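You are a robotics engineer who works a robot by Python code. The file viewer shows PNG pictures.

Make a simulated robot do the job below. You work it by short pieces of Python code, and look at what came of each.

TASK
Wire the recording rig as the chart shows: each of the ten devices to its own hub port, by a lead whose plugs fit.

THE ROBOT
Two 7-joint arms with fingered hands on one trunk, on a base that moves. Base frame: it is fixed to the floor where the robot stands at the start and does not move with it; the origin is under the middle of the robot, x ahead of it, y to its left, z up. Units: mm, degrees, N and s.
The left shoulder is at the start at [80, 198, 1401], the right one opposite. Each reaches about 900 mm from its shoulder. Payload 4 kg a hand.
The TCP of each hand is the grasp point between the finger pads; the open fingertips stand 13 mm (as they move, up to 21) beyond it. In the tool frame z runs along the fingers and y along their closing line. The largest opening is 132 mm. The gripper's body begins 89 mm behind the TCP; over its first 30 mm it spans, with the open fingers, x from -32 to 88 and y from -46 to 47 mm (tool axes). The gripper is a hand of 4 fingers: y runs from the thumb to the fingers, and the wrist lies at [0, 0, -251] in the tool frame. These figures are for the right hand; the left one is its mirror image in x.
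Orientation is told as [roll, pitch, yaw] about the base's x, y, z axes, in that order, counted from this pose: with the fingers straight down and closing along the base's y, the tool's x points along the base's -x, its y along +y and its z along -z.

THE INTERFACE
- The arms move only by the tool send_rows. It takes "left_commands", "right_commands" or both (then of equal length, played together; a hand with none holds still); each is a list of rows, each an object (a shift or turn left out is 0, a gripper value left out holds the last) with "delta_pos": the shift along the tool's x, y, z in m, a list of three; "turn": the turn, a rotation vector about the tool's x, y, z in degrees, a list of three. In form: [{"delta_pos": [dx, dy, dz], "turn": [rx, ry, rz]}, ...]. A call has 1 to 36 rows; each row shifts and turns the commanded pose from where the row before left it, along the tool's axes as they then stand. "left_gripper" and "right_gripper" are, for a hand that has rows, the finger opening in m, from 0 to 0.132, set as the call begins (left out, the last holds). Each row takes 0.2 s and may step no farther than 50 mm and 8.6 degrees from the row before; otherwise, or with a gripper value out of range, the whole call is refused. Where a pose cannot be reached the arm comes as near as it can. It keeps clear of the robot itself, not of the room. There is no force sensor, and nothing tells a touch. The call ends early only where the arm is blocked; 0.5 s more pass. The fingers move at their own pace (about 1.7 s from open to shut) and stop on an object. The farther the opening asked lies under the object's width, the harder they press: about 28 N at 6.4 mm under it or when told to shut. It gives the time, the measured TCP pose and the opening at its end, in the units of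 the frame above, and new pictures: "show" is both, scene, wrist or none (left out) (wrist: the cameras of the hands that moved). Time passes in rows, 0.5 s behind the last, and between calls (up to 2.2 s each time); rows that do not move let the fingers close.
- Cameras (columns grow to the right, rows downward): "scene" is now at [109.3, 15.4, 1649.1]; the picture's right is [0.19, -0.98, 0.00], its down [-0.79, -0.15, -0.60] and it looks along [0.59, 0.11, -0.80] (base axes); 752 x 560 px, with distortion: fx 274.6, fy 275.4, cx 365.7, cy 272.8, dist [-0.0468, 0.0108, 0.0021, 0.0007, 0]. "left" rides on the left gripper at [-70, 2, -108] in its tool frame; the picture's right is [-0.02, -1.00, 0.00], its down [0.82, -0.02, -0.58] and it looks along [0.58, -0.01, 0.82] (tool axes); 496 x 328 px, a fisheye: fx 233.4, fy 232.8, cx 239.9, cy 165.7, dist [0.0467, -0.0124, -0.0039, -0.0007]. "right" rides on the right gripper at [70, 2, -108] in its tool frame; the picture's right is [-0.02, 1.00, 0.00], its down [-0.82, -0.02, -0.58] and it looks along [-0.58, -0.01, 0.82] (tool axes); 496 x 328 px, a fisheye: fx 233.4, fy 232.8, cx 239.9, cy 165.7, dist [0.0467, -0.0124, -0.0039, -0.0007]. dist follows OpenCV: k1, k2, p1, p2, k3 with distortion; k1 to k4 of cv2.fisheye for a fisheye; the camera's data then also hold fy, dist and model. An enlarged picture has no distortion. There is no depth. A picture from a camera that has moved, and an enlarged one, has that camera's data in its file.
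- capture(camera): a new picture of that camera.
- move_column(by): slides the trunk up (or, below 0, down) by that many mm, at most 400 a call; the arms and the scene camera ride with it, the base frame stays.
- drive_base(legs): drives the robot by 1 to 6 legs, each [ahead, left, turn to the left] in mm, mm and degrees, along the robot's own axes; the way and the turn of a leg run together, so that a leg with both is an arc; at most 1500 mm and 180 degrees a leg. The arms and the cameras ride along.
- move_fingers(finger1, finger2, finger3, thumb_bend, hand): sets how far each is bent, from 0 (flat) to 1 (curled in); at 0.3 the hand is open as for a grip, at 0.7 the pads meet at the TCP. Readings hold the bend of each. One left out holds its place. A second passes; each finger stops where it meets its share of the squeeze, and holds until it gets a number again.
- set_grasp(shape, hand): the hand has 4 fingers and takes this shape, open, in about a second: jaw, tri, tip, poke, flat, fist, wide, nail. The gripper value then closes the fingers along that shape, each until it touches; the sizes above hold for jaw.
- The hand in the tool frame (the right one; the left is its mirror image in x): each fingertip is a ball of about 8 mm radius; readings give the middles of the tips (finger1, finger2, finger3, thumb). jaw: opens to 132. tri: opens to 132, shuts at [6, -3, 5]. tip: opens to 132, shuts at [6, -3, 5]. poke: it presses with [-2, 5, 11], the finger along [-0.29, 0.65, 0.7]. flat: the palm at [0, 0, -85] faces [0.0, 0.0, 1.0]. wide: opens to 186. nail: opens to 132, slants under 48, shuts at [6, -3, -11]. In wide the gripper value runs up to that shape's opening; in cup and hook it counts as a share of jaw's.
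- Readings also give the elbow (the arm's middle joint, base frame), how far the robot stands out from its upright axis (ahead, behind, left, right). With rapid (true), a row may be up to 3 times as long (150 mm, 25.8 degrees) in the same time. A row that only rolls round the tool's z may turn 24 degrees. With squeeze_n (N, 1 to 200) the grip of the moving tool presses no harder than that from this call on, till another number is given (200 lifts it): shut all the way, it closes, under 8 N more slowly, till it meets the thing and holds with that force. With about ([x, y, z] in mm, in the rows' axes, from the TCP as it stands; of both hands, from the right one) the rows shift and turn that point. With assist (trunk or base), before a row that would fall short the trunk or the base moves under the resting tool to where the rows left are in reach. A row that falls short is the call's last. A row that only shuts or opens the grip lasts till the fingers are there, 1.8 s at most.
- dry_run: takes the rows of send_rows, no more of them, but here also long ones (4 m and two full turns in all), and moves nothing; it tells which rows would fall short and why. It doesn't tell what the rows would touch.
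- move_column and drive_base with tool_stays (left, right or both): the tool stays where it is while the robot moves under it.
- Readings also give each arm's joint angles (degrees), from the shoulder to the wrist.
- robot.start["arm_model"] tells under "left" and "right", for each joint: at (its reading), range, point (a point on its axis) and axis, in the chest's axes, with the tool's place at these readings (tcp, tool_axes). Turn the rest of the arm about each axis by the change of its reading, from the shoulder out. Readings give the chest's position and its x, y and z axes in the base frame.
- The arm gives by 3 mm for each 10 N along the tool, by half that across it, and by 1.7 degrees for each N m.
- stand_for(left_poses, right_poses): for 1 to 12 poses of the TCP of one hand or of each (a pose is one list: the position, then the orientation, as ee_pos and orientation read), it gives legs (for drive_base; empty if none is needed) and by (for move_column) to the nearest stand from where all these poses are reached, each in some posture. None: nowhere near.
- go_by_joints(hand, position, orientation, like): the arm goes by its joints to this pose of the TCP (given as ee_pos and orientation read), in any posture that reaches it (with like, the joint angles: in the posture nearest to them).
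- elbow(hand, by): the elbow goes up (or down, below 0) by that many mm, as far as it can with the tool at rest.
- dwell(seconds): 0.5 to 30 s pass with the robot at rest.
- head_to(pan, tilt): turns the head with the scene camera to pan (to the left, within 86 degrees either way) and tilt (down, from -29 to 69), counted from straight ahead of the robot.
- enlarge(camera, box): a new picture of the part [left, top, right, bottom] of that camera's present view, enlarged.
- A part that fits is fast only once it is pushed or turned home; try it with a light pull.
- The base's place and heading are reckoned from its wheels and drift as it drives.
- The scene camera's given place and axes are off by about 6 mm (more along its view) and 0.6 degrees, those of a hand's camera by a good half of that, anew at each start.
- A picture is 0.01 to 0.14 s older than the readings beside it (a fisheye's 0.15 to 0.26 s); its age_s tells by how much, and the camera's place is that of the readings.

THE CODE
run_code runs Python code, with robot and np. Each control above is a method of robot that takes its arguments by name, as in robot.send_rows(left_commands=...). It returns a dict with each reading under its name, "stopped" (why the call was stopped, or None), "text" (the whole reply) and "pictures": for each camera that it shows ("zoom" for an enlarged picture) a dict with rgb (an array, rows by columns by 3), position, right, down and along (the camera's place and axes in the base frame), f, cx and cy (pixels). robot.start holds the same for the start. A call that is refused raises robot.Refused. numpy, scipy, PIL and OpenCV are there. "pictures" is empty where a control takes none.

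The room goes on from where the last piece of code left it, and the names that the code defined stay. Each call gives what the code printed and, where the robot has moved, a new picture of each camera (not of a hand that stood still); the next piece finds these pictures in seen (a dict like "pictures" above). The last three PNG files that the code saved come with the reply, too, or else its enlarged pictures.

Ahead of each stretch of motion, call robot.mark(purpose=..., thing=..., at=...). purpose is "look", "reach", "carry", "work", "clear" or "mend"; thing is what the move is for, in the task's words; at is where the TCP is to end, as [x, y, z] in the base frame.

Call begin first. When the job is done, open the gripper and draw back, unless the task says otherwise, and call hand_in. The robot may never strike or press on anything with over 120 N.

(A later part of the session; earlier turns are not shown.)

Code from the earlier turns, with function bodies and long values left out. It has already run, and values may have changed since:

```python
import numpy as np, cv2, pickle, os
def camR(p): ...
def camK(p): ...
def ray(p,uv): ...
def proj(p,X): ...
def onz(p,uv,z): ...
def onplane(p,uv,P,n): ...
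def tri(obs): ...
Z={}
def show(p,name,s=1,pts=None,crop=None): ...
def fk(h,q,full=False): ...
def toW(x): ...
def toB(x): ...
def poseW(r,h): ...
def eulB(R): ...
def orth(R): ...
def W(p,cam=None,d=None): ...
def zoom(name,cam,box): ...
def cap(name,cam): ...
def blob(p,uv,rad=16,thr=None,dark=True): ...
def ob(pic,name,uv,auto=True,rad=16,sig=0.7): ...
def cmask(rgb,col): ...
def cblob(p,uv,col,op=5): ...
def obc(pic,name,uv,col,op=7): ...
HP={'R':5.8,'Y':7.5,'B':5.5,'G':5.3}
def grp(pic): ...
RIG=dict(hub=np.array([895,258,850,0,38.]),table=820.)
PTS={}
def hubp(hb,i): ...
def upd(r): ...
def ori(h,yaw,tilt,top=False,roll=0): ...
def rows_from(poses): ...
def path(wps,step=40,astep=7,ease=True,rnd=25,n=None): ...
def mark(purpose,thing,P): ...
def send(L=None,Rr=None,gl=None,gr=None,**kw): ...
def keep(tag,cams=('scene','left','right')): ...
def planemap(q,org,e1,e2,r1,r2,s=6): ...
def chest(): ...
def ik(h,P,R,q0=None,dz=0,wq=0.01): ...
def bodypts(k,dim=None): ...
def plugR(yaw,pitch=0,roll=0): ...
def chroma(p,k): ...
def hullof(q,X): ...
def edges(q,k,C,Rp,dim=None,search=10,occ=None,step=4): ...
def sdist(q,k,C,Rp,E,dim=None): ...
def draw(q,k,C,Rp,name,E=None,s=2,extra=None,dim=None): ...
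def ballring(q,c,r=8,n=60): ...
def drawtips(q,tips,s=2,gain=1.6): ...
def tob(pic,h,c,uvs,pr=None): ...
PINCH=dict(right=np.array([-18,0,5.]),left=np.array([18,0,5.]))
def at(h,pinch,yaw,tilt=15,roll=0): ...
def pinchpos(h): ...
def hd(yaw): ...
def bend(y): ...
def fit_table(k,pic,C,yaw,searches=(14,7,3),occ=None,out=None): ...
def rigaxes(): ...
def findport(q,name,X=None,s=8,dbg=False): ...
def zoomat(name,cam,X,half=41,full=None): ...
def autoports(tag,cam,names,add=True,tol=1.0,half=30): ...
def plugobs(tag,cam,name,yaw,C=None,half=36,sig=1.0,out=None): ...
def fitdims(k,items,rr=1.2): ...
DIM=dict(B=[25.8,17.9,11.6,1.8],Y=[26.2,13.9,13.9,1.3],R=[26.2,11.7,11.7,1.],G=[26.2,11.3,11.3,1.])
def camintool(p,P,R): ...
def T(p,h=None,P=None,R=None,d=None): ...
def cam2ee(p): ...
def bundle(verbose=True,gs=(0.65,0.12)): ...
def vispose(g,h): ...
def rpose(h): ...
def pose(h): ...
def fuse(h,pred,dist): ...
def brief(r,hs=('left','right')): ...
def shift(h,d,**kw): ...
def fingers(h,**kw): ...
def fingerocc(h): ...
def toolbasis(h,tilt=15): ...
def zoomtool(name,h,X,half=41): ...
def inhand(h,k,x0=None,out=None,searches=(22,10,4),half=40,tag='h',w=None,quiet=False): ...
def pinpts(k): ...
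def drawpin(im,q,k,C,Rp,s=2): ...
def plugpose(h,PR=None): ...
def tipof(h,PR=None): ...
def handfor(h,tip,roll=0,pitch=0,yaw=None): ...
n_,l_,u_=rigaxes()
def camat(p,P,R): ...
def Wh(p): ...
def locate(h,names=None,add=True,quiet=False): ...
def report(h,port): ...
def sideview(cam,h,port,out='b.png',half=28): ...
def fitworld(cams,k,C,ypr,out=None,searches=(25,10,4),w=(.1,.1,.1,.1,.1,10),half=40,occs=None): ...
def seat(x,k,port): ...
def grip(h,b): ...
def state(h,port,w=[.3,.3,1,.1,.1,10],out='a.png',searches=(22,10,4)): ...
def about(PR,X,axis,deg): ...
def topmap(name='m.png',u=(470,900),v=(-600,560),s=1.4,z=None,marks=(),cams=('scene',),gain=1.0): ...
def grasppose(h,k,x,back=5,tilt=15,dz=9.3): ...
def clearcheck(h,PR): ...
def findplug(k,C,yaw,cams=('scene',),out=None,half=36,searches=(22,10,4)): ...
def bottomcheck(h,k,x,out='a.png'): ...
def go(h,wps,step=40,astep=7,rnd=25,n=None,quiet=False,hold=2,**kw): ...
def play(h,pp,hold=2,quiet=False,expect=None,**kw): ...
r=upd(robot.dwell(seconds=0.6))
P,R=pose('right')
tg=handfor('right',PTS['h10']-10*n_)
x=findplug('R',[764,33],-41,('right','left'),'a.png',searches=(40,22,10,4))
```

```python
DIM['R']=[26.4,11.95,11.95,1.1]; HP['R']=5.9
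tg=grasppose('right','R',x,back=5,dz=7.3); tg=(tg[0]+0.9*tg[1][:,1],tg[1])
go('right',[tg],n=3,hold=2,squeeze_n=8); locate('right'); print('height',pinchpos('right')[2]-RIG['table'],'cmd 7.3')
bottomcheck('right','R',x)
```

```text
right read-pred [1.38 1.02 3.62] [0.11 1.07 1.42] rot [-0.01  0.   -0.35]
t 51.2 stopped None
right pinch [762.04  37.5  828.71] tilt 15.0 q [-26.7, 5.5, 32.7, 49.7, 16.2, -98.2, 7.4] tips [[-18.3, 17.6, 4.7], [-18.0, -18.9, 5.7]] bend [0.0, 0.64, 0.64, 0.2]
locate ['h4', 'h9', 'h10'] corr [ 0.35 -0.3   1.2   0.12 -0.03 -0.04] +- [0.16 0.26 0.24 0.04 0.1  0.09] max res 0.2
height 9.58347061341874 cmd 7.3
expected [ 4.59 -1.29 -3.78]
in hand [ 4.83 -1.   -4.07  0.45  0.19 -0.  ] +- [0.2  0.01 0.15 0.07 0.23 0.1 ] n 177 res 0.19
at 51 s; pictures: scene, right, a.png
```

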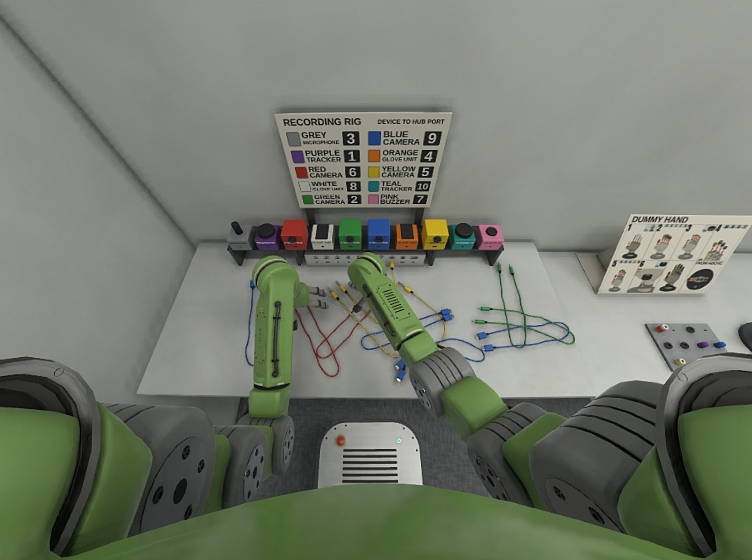

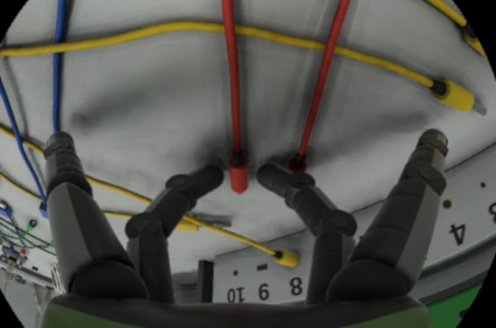

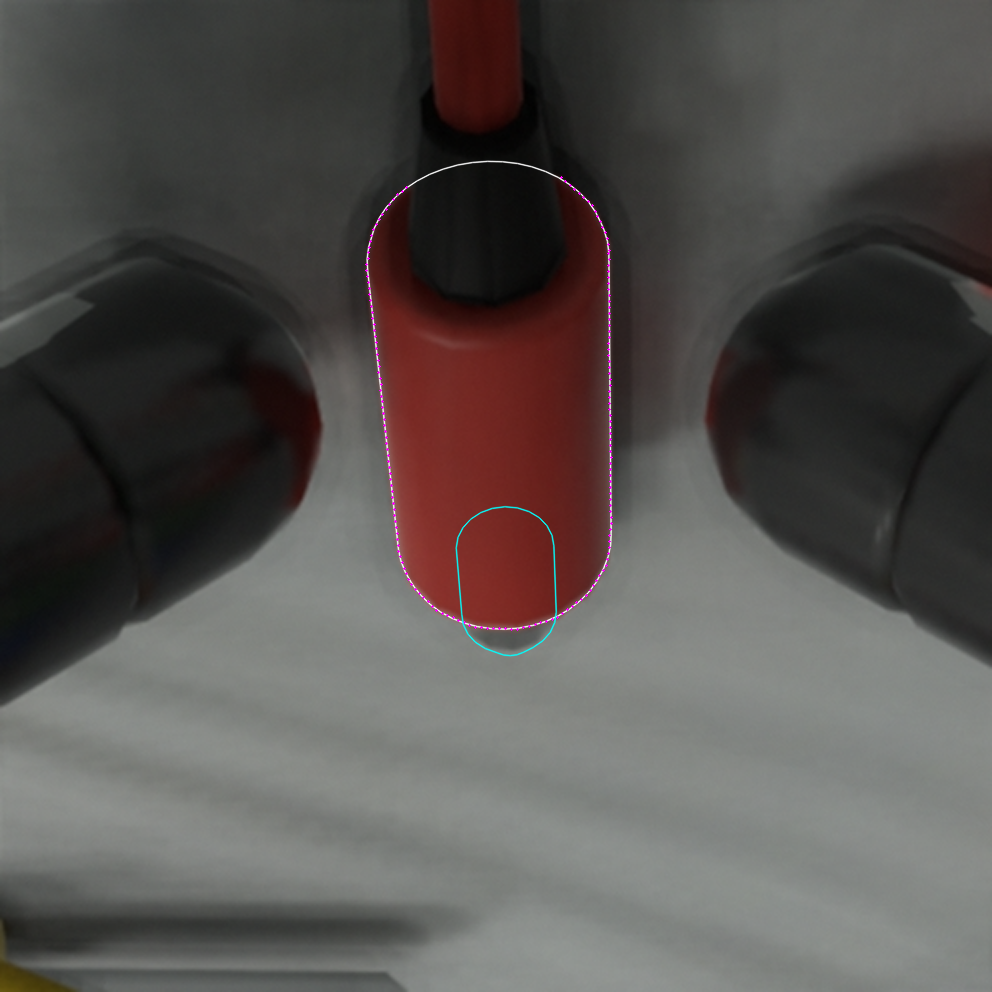

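```python
grip('right',0.69)
r=upd(robot.dwell(seconds=0.5)); brief(r,['right'])
x=inhand('right','R',None,out='a.png',searches=(30,10,4),w=[.1,.1,1,.1,3,10])
```

```text
t 52.1 stopped None
right pinch [762.38  37.19 829.9 ] tilt 14.9 q [-26.7, 5.4, 32.7, 49.8, 16.2, -98.0, 7.2] tips [[-17.8, 16.1, 5.7], [-18.2, -17.7, 4.6]] bend [0.0, 0.65, 0.65, 0.17]
t 52.6 stopped None
right pinch [762.38  37.19 829.9 ] tilt 14.9 q [-26.7, 5.4, 32.7, 49.8, 16.2, -98.0, 7.2] tips [[-17.8, 16.1, 5.7], [-18.2, -15.8, 4.4]] bend [0.0, 0.66, 0.65, 0.17]
in hand [ 4.88 -2.48 -4.58  0.41  0.35  0.  ] +- [0.23 0.01 0.18 0.07 0.25 0.1 ] n 151 res 0.22
at 53 s; pictures: scene, a.png
```

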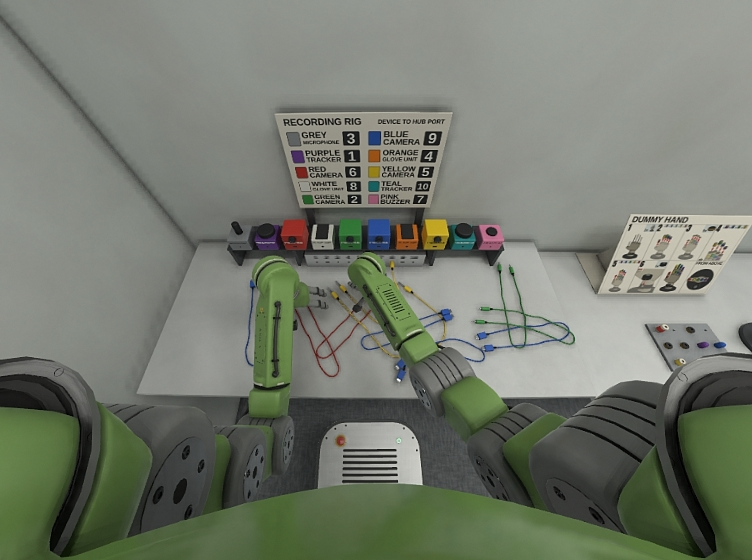

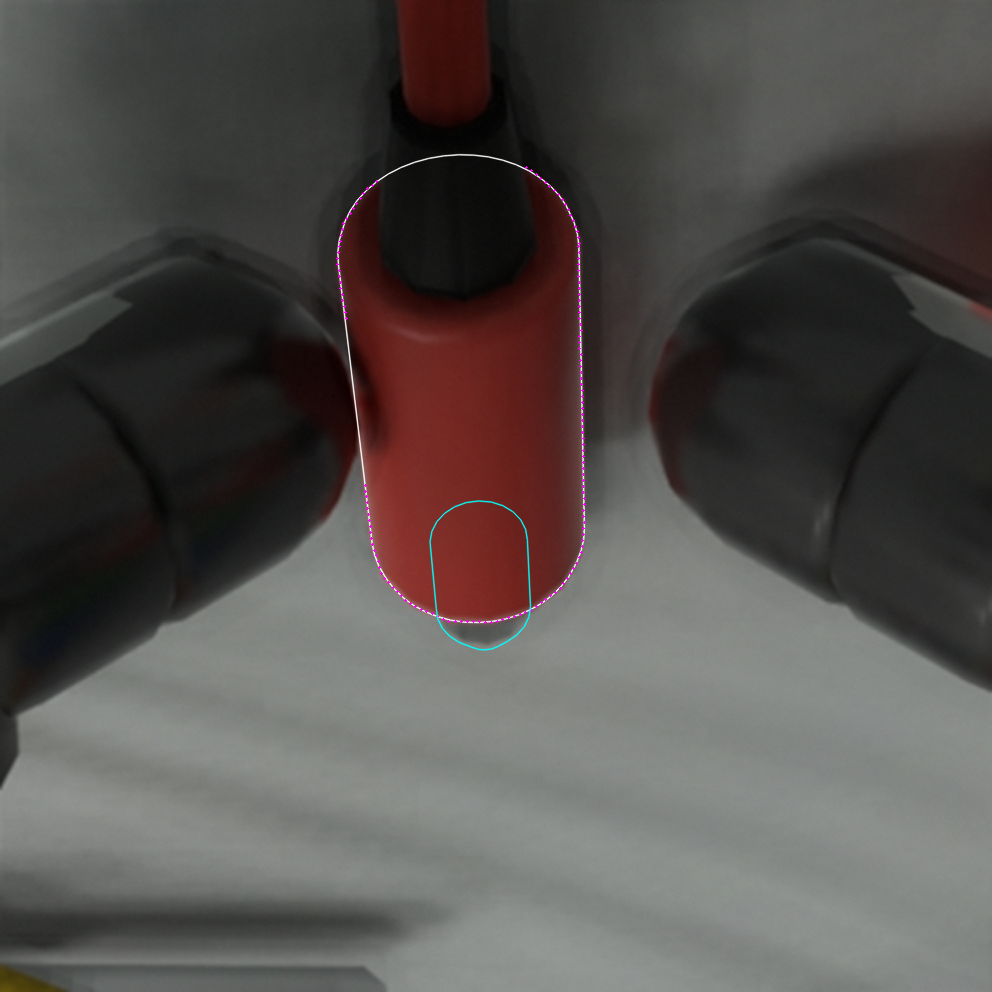

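```python
P,R=pose('right'); pp=[(P,R),(P+[0,0,2.2],R)]
play('right',pp,hold=6,expect=(P,R)); locate('right'); print('height',pinchpos('right')[2]-RIG['table'])
x=inhand('right','R',None,out='a.png',searches=(40,20,10,4),w=[.1,.1,1,.1,3,10])
```

```text
right read-pred [ 0.24 -0.98 -0.38] [-2.66  0.49  0.4 ] rot [-0.    0.08  0.14]
t 54.1 stopped None
right pinch [761.88  37.12 829.88] tilt 14.9 q [-26.7, 5.1, 33.0, 49.9, 16.4, -98.4, 7.4] tips [[-17.8, 16.1, 5.7], [-18.2, -15.8, 4.4]] bend [0.0, 0.65, 0.65, 0.17]
locate ['h4', 'h9', 'h10'] corr [-0.22 -0.01  0.28  0.12 -0.01 -0.04] +- [0.16 0.26 0.24 0.04 0.1  0.09] max res 0.2
height 9.826142070181845
in hand [ 5.71 -0.6  -4.49  0.41  0.47 -0.  ] +- [0.2  0.01 0.16 0.07 0.23 0.1 ] n 177 res 0.23
at 54 s; pictures: scene, a.png
```

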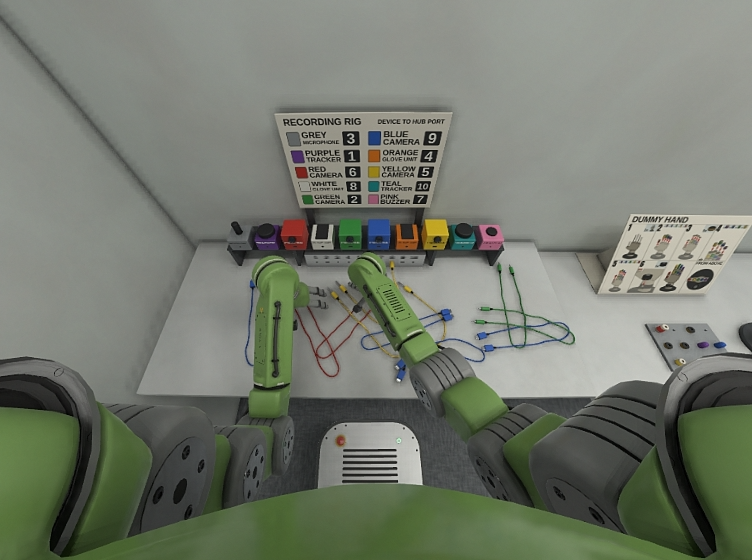

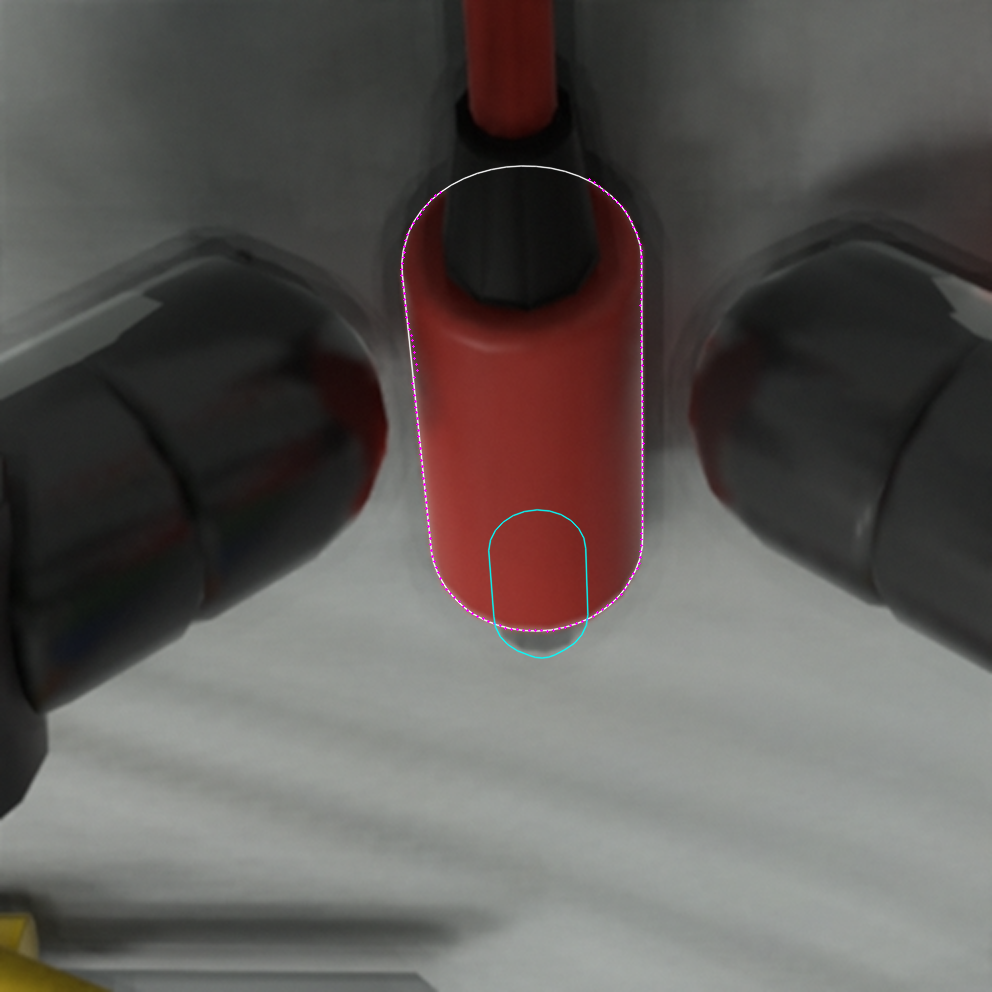

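```python
grip('right',0.69)
r=upd(robot.dwell(seconds=0.5)); brief(r,['right'])
x=inhand('right','R',None,out='a.png',searches=(30,10,4),w=[.1,.1,1,.1,3,10])
```

```text
t 55.3 stopped None
right pinch [761.66  37.1  830.14] tilt 14.8 q [-26.7, 5.2, 33.0, 49.9, 16.4, -98.5, 7.4] tips [[-17.6, 12.2, 6.1], [-18.3, -11.0, 6.3]] bend [0.0, 0.68, 0.68, 0.18]
t 55.8 stopped None
right pinch [761.66  37.1  830.14] tilt 14.8 q [-26.7, 5.2, 32.9, 49.9, 16.4, -98.6, 7.4] tips [[-19.3, 12.3, 4.7], [-18.3, -11.0, 6.3]] bend [0.0, 0.67, 0.68, 0.18]
in hand [ 5.58  0.52 -4.66 -0.13  0.69 -0.  ] +- [0.4  0.02 0.31 0.09 0.4  0.1 ] n 91 res 0.25
at 56 s; pictures: scene, a.png
```

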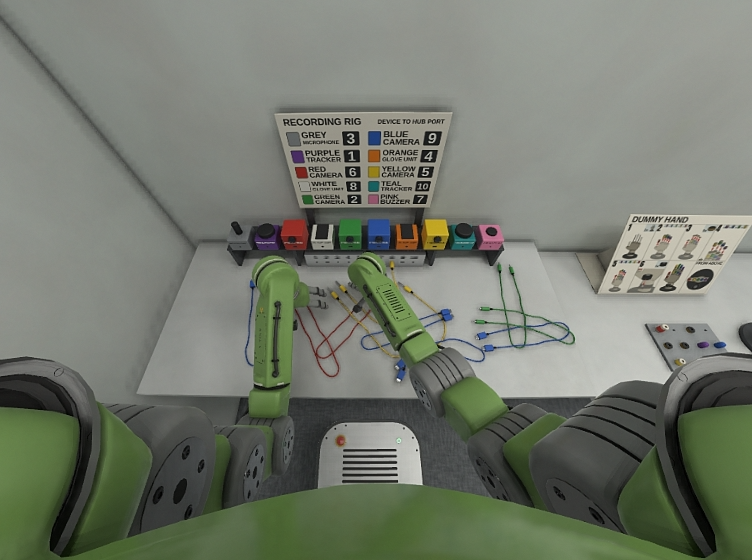

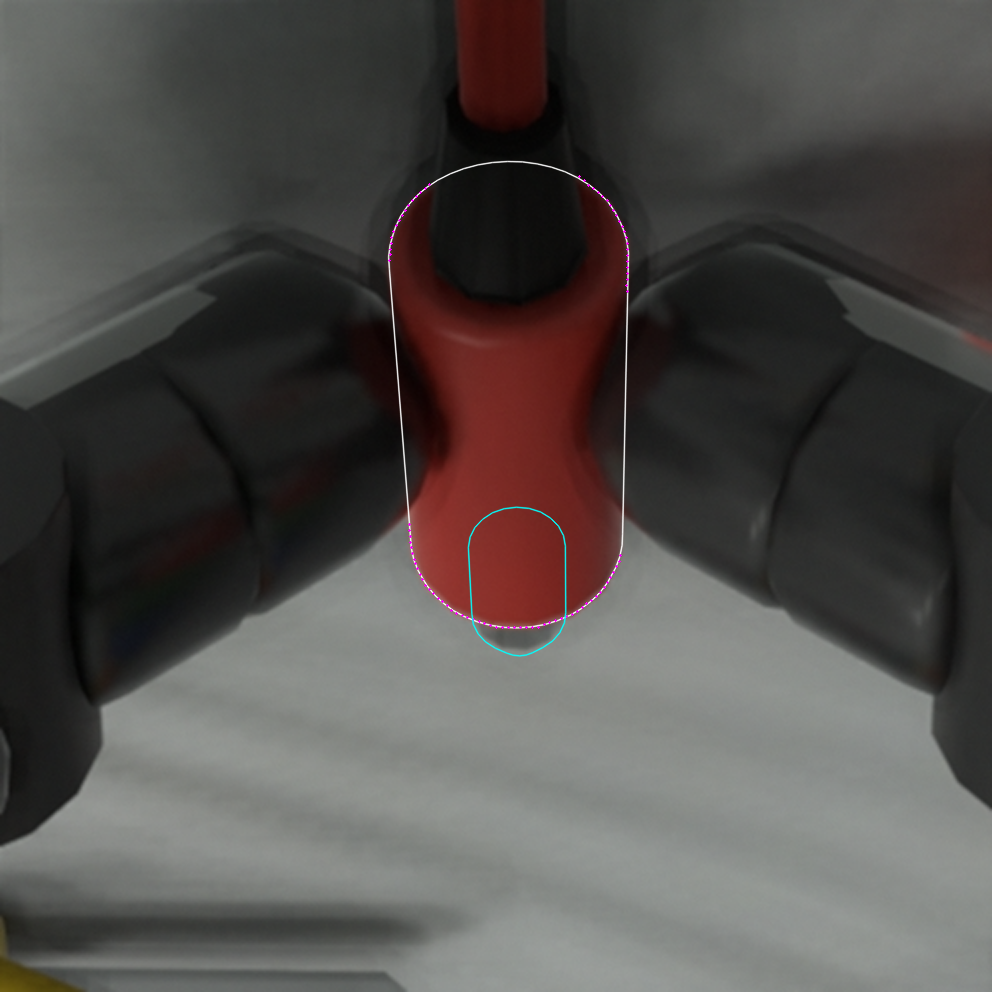

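```python
P,R=pose('right'); tg=handfor('right',PTS['h10']-10*n_); mark('carry','red plug to hub port 10',tg[0])
go('right',[(P+[0,0,14],R)],n=2,hold=1)
x=inhand('right','R',None,out='a.png',searches=(40,22,10,4),w=[.1,.1,1,.1,.3,10])
```

```text
right read-pred [-0.23 -0.84 -0.07] [-0.13 -0.56 -0.17] rot [-0.02  0.09  0.04]
t 56.6 stopped None
right pinch [761.58  36.81 844.07] tilt 14.8 q [-26.6, 3.7, 35.3, 51.3, 17.9, -101.5, 8.1] tips [[-19.3, 12.3, 4.7], [-17.5, -12.2, 6.3]] bend [0.0, 0.68, 0.67, 0.18]
in hand [ 6.18 -0.14 -4.95  0.32  3.08 -0.  ] +- [0.45 0.02 0.35 0.09 0.51 0.1 ] n 99 res 0.24
at 57 s; pictures: scene, right, a.png
```

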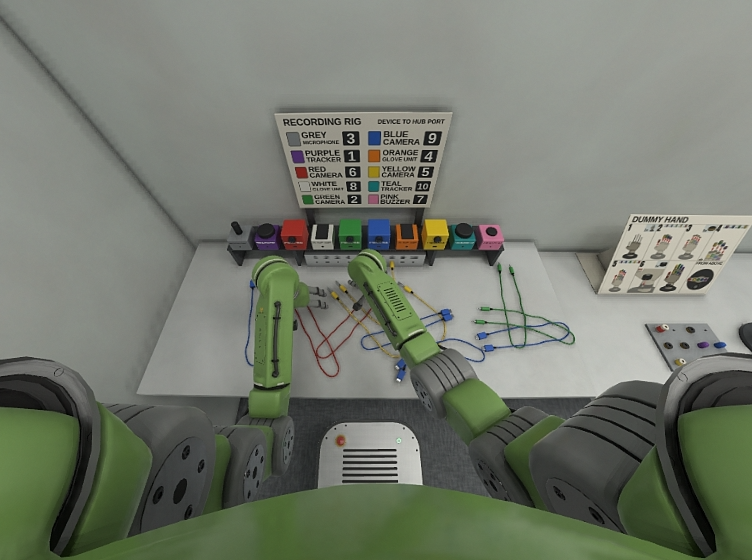

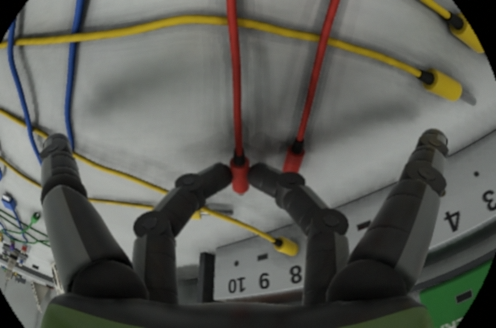

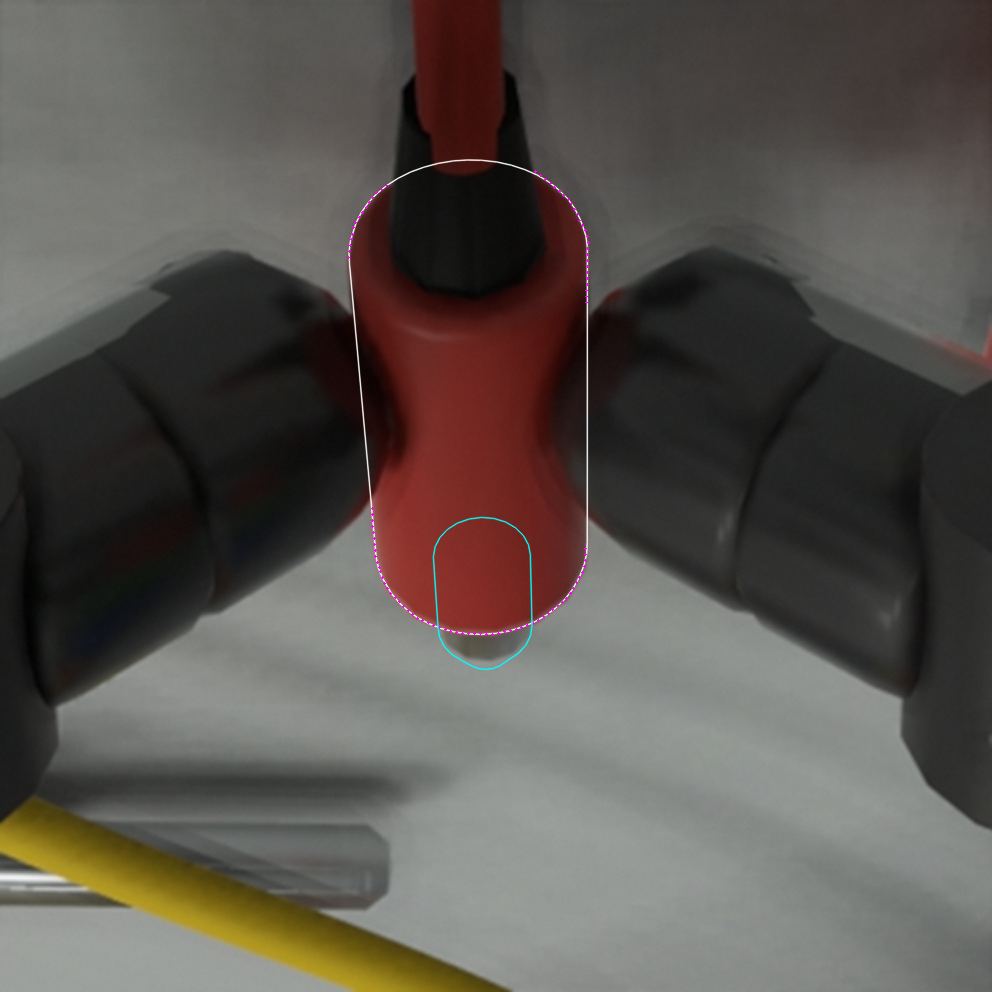

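```python
P,R=pose('right'); tg=handfor('right',PTS['h10']-9*n_)
mid=at('right',[795,-25,872],-20); 
go('right',[(P+[3,-3,16],R),mid,(tg[0]+[-14,0,6],tg[1]),tg],step=24,astep=6,hold=2)
state('right','h10',w=[.1,.1,1,.1,.3,10],searches=(40,22,10,4))
```

```text
right read-pred [1.38 1.41 0.39] [ 0.32  1.01 -1.29] rot [-0.34 -0.1  -0.01]
t 59.3 stopped None
right pinch [845.94 -72.85 855.26] tilt 12.0 q [-5.2, 12.8, 29.7, 48.6, 26.8, -94.6, -55.3] tips [[-19.3, 12.3, 4.7], [-17.5, -12.2, 6.3]] bend [0.0, 0.68, 0.67, 0.18]
in hand [ 6.18 -0.39 -5.11 -3.54  4.87 -0.  ] +- [0.37 0.02 0.29 0.09 0.46 0.1 ] n 104 res 0.24
tip-port (in,left,up) [-7.67 -0.56  0.6 ] yaw -3.8 pitch 1.9 roll -0.6
pinch [846.75 -72.48 855.53]
at 59 s; pictures: scene, right, a.png
```

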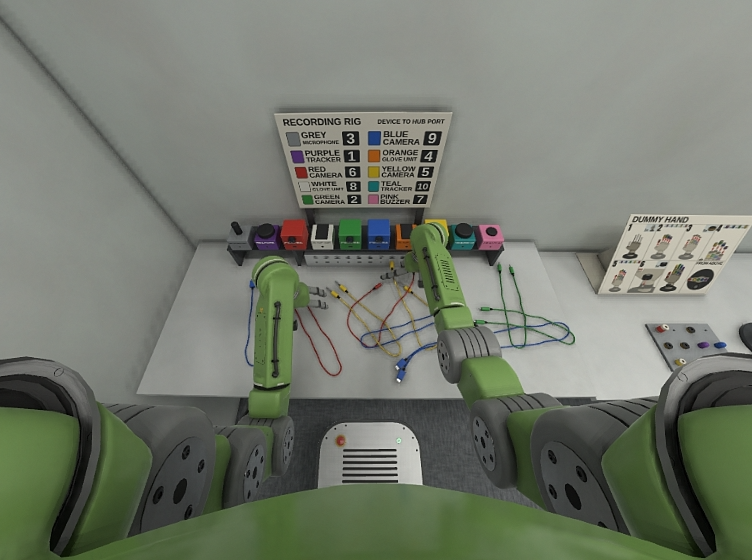

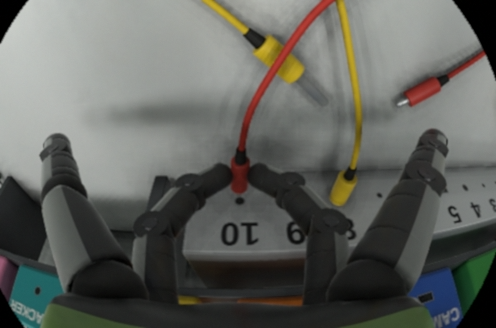

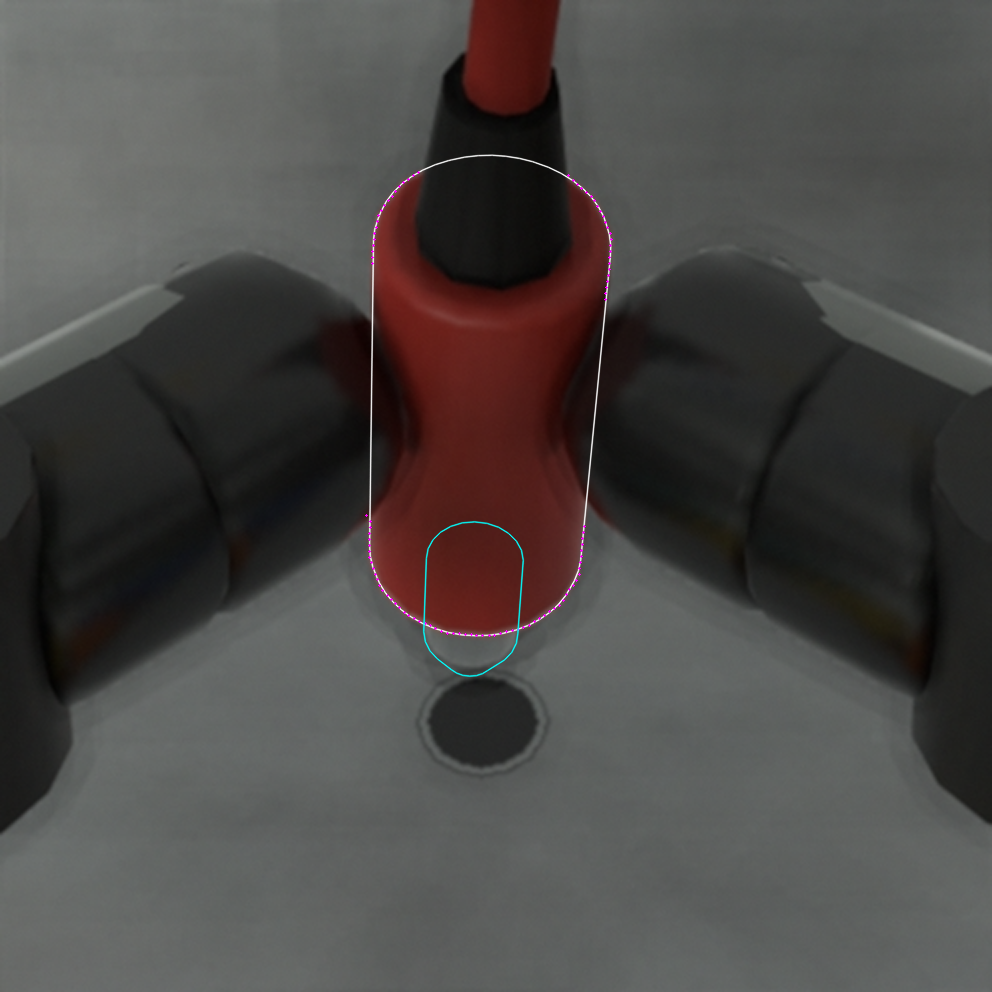

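```python
DIM['R']=[26.35,11.87,11.87,1.1]
x=inhand('right','R',None,searches=(6,4),w=[.1,.1,1,.1,.3,10]); report('right','h10')
def insert(h,port,depth,gap=2.5,roll=0,up=0,hold=2,**kw):
    n_,l_,u_=rigaxes(); a=handfor(h,PTS[port]-gap*n_+up*u_,roll); b=handfor(h,PTS[port]+depth*n_+up*u_,roll)
    p1=path([pose(h),a],step=6,astep=3,n=None,ease=False); p2=path([a,b],step=3.0,ease=False)
    return play(h,p1+[a]+p2[1:],hold,**kw)
mark('work','red plug into hub port 10',handfor('right',PTS['h10']+5*n_)[0])
insert('right','h10',5.5)
state('right','h10',w=[.1,.1,1,.1,.3,10],searches=(30,10,4))
```

```text
in hand [ 5.42 -0.39 -4.52 -3.54  4.55 -0.  ] +- [0.39 0.02 0.3  0.09 0.47 0.1 ] n 104 res 0.27
tip-port (in,left,up) [-8.42 -0.55  1.11] yaw -3.8 pitch 1.6 roll -0.6
  right read-pred [ 0.26 -0.51  0.36] [-1.35 -0.66 -0.61] rot [0.01 0.38 0.06]
t 61.3 stopped None
right pinch [860.46 -74.22 855.01] tilt 10.1 q [-3.8, 18.9, 26.6, 43.5, 28.5, -94.2, -60.8] tips [[-18.2, 8.1, 4.2], [-17.6, -8.8, 4.3]] bend [0.0, 0.7, 0.69, 0.17]
in hand [ 6.32 -3.37 -4.89 25.34 10.45 -0.  ] +- [1.36 0.1  1.12 1.06 2.48 0.1 ] n 21 res 0.41
tip-port (in,left,up) [3.34 6.65 2.27] yaw 28.5 pitch 6.2 roll 2.4
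pinch [860.34 -74.95 855.58]
at 62 s; pictures: scene, right, a.png
```

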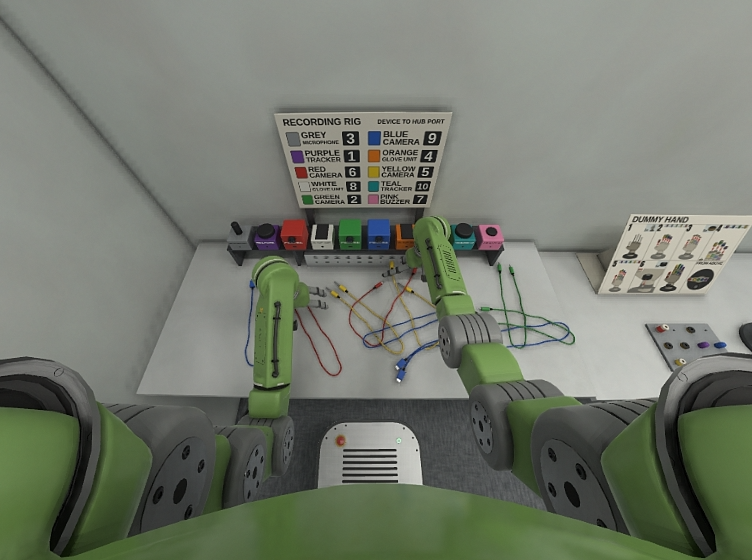

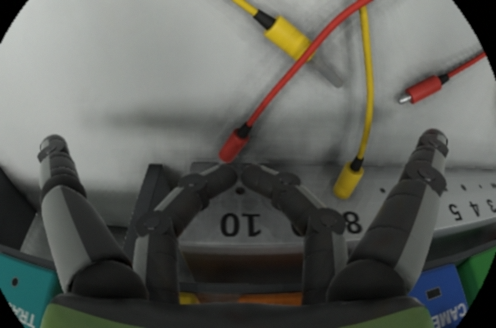

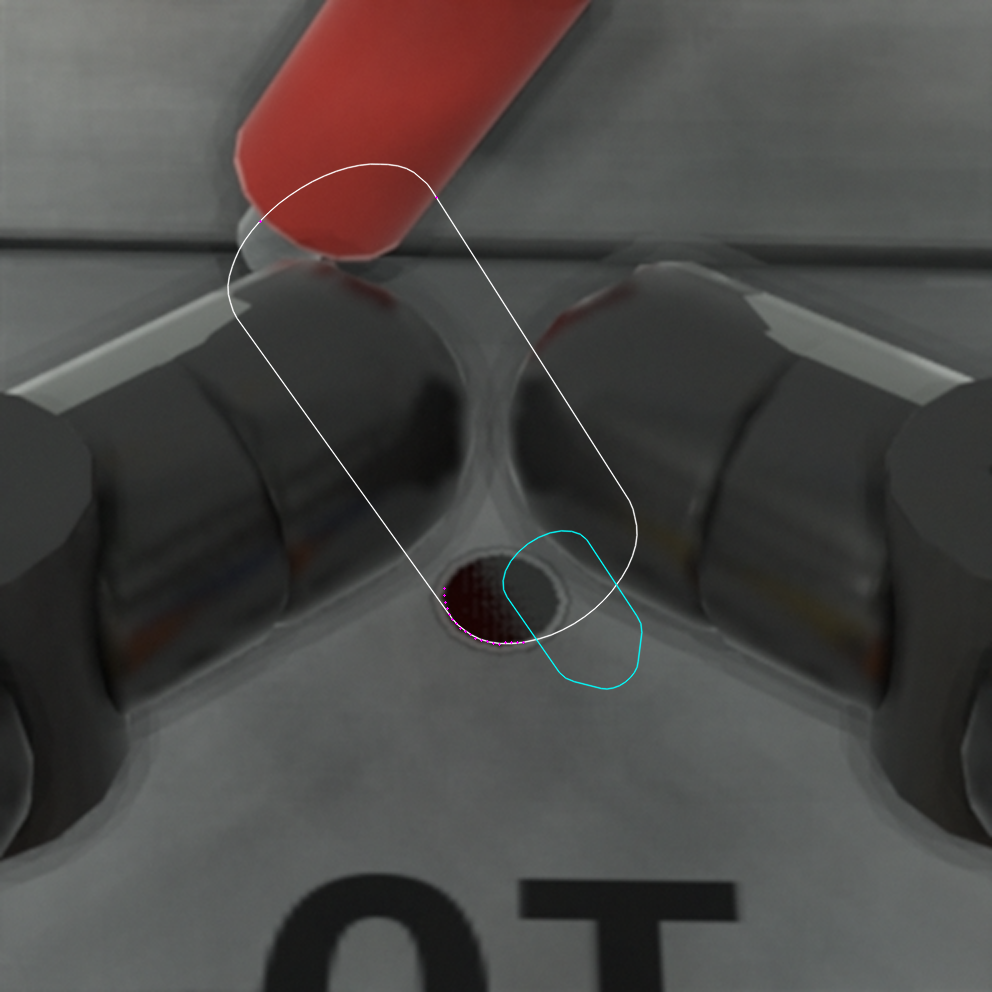

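```python
locate('right')
full=Wh(cap('_fright','right')); c=onz(full,(234,145),826); print(c)
x=findplug('R',c,-35,('right',),'a.png',searches=(40,22,10,4)); xR=x
# lens and shelf from earlier pictures
print('blue lens front',tri([(W(Z['r2_hub']),(322,428)),(W(Z['s1_b']),(263,217))]))
print('shelf front edge', [onplane(W(Z['s1_b']),uv,[0,0,z],[0,0,1]) for uv,z in [((180,274),920),((180,279),914)]])
print('shelf by r2', [onplane(W(Z['r2_d']),uv,[0,0,z],[0,0,1]) for uv,z in [((240,267),920),((240,260),914)]])
n_,l_,u_=rigaxes()
for nm,uv in [('blue top front',(263,191)),('blue bottom',(260,272)),('orange top',(430,220)),('hub top',(200,308)),('hub bottom',(200,374))]: print(nm,onplane(W(Z['s1_b']),uv,PTS['blue'],n_))
topmap('b.png',u=(700,890),v=(-200,120),s=3.5,cams=('right',),gain=1.3)
```

```text
locate ['h7', 'h10'] corr [-0.04 -0.03 -0.01  0.02 -0.   -0.01] +- [0.21 0.1  0.18 0.07 0.1  0.08] max res 0.1
[861.16 -79.16 826.  ]
plug [861.52 -79.4  826.21 -28.28  -0.    -0.  ] n [179] res 0.76
blue lens front (array([879.21,  50.28, 977.25]), [0.22, 0.22])
shelf front edge [array([886.27,  94.96, 920.  ]), array([887.4 ,  95.02, 914.  ])]
shelf by r2 [array([867.79, -89.47, 920.  ]), array([877.45, -89.72, 914.  ])]
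blue top front [883.83  50.79 992.52]
blue bottom [883.83  50.33 924.2 ]
orange top [882.74 -39.07 968.97]
hub top [884.24  83.8  890.83]
hub bottom [884.24  83.85 824.02]
at 62 s; pictures: a.png, b.png
```

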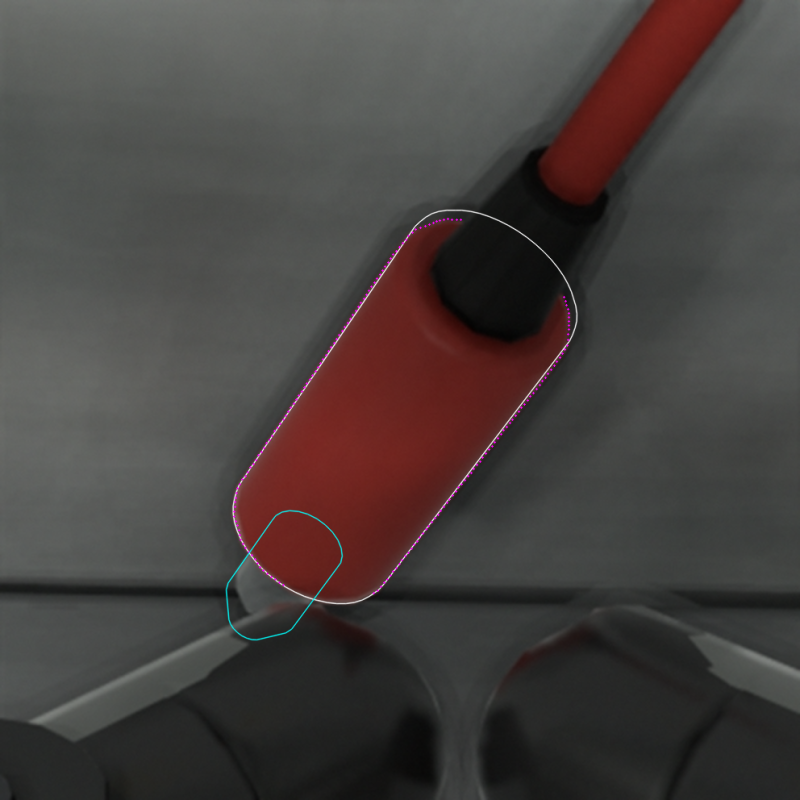

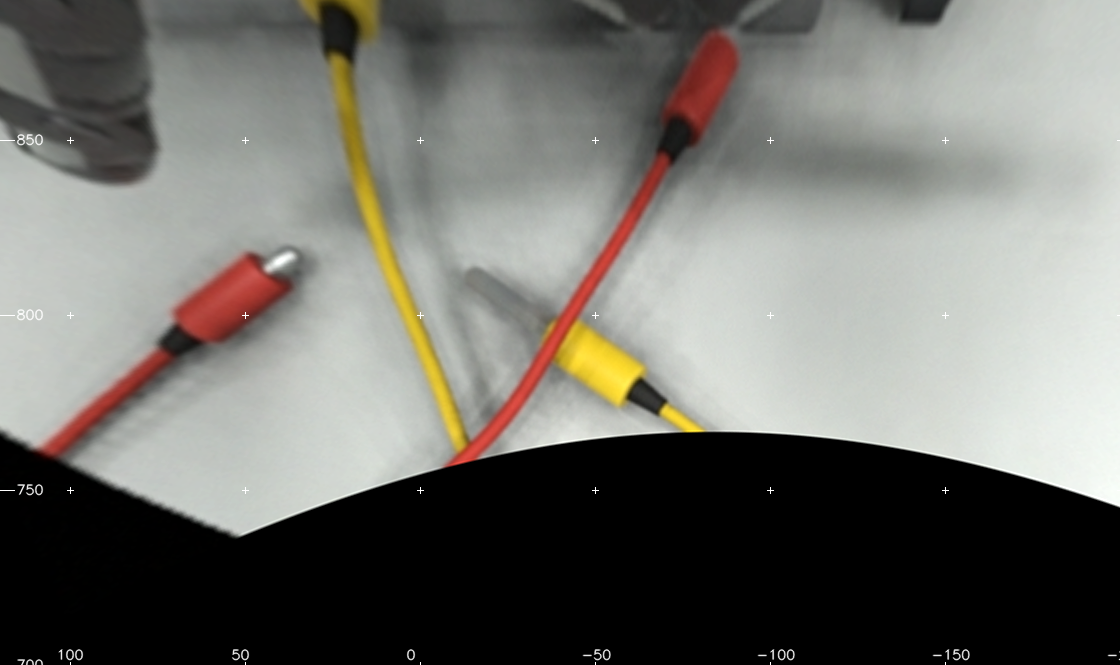

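```python
locate('left',quiet=True)
x=fitworld(['right'],'R',xR[:3]+[0,0,1],[xR[3],-4,0],'a.png',searches=(15,8,4),w=(.02,.02,.3,.02,.02,100))
p=zoomat('l_x','left',x[:3],22,Wh(cap('_fleft','left'))); q=Wh(p); draw(q,'R',x[:3],plugR(*x[3:]),'b.png')
```

```text
plug [860.65 -79.67 827.72 -25.8   -6.55   0.  ] n [159] res 0.18
at 62 s; pictures: a.png, b.png
```

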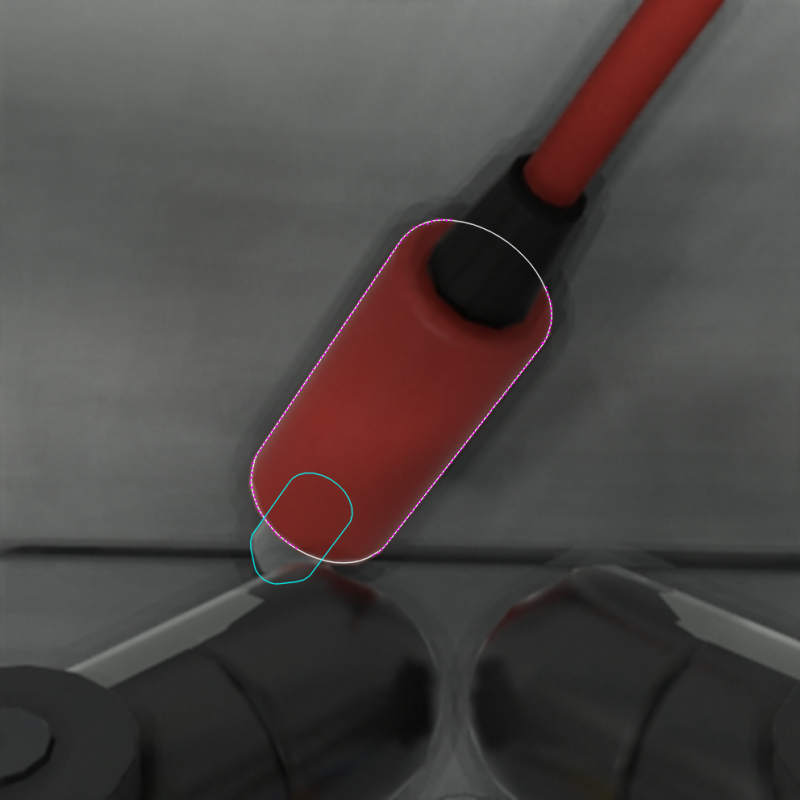

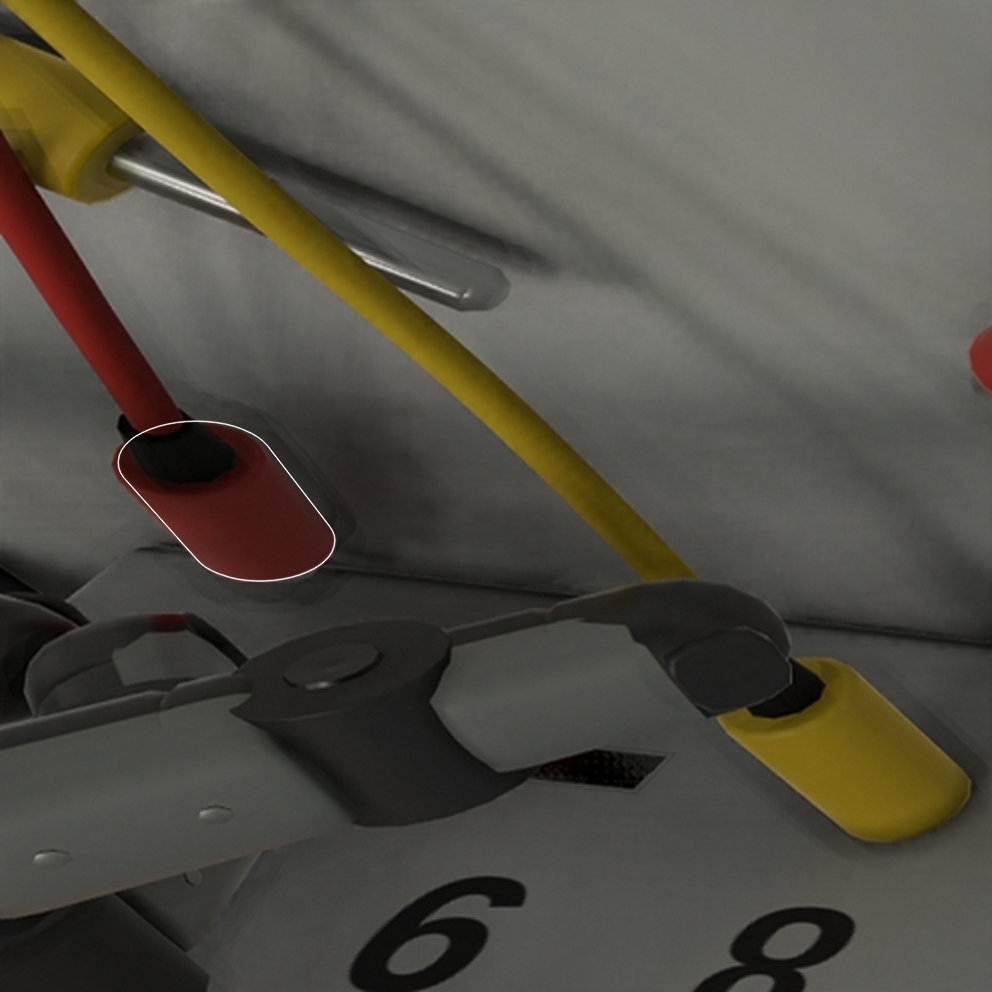

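```python
xR=x.copy(); G=xR[:3]-7.5*plugR(*xR[3:])[:,0]; G[2]=RIG['table']+9.6
tg=at('right',G,xR[3],14); clearcheck('right',tg); mark('mend','red plug dropped by hub port 10',tg[0])
grip('right',0.64); P,R=pose('right')
go('right',[(tg[0]+[-1,0,24],tg[1]),tg],step=12,astep=7,rnd=8,squeeze_n=16); locate('right'); print('height',pinchpos('right')[2]-RIG['table'])
B=toolbasis('right'); P,R=pose('right'); x0=np.r_[B.T@(R.T@(xR[:3]-P)-PINCH['right']),0,-5.5,0]; print(x0)
inhand('right','R',x0,out='a.png',searches=(30,10,4),w=[.1,.1,1,.1,1,10])
```

```text
rear tips [array([863.,  33., 839.]), array([ 776., -150.,  836.])]
t 62.6 stopped None
right pinch [860.29 -74.98 855.57] tilt 10.1 q [-3.8, 18.9, 26.6, 43.5, 28.5, -94.2, -60.8] tips [[-18.6, 15.7, 5.0], [-18.5, -17.0, 5.3]] bend [0.0, 0.65, 0.65, 0.14]
  right read-pred [0.45 0.64 0.89] [-1.85  1.   -0.38] rot [ 0.12 -0.11  0.02]
t 65.1 stopped None
right pinch [853.63 -76.05 830.04] tilt 14.0 q [-8.3, 17.7, 25.3, 41.8, 17.2, -86.6, -29.2] tips [[-18.4, 18.1, 4.2], [-18.5, -17.0, 5.3]] bend [0.0, 0.64, 0.65, 0.13]
locate ['h10'] corr [-0.05  0.11 -0.18 -0.    0.    0.  ] +- [0.76 0.31 0.4  0.1  0.1  0.1 ] max res 0.0
height 9.544699008971293
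[ 8.02 -0.29 -2.    0.   -5.5   0.  ]
in hand [ 7.5  -0.37 -1.54  0.47 -5.88  0.  ] +- [0.22 0.01 0.17 0.07 0.21 0.1 ] n 164 res 0.18
at 65 s; pictures: scene, right, a.png
```

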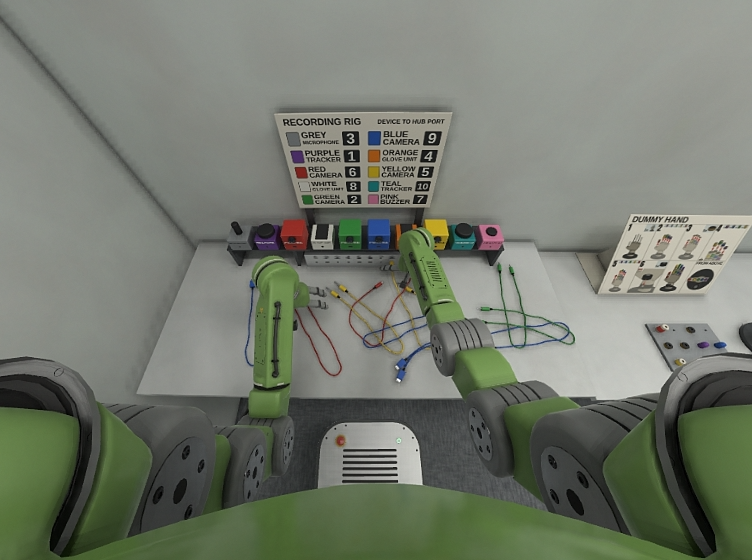

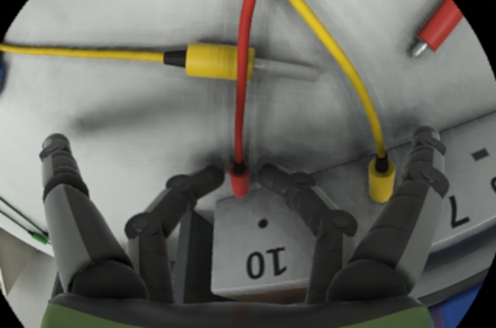

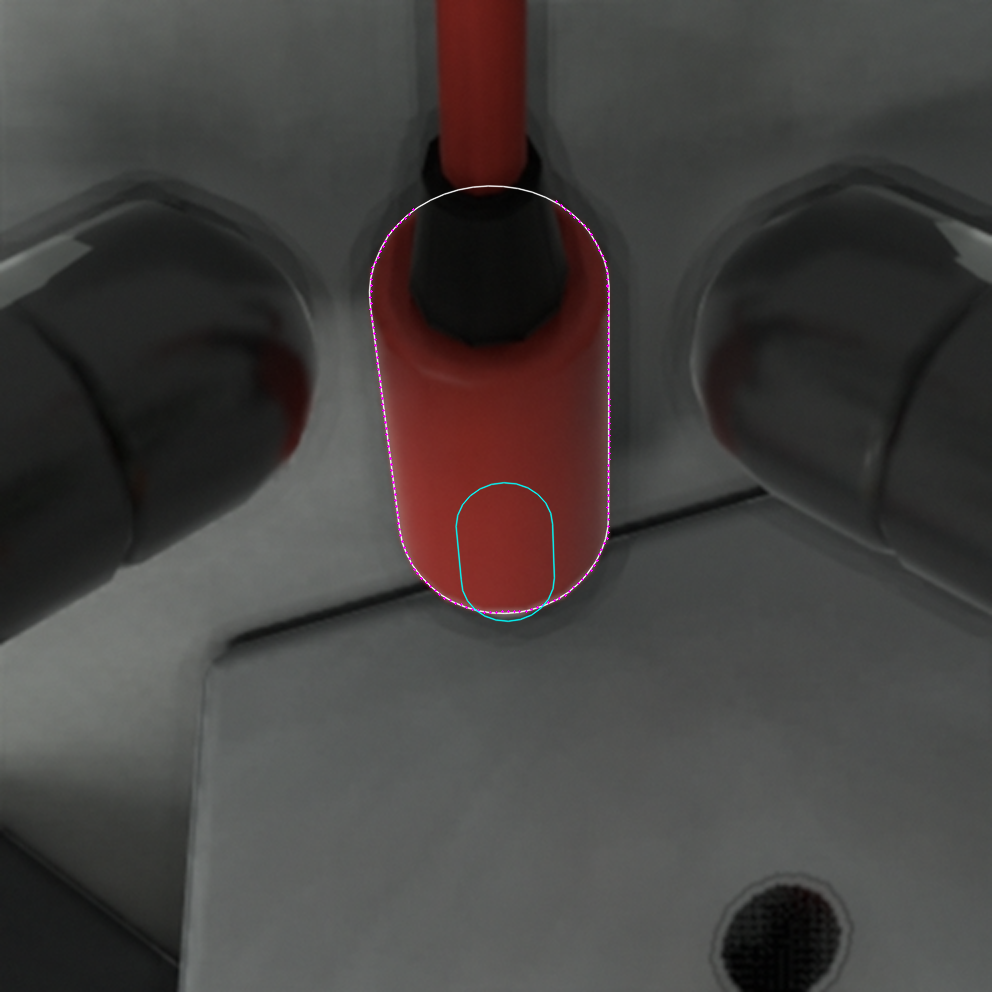

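```python
grip('right',0.693)
r=upd(robot.dwell(seconds=0.5)); brief(r,['right'])
x=inhand('right','R',None,out='a.png',searches=(30,10,4),w=[.1,.1,1,.1,.5,10])
```

```text
t 66.4 stopped None
right pinch [853.58 -75.95 829.86] tilt 14.0 q [-8.3, 17.6, 25.4, 41.9, 17.2, -86.6, -29.2] tips [[-17.9, 14.2, 5.7], [-18.6, -9.7, 5.3]] bend [0.0, 0.66, 0.69, 0.27]
t 66.9 stopped None
right pinch [853.58 -75.95 829.86] tilt 14.0 q [-8.3, 17.5, 25.4, 41.9, 17.2, -86.6, -29.2] tips [[-17.9, 14.2, 5.7], [-18.1, -10.2, 6.5]] bend [0.0, 0.66, 0.69, 0.15]
in hand [ 7.75  1.53 -2.99 -3.71 -6.32  0.  ] +- [0.56 0.02 0.42 0.13 0.45 0.1 ] n 88 res 0.20
at 67 s; pictures: scene, a.png
```

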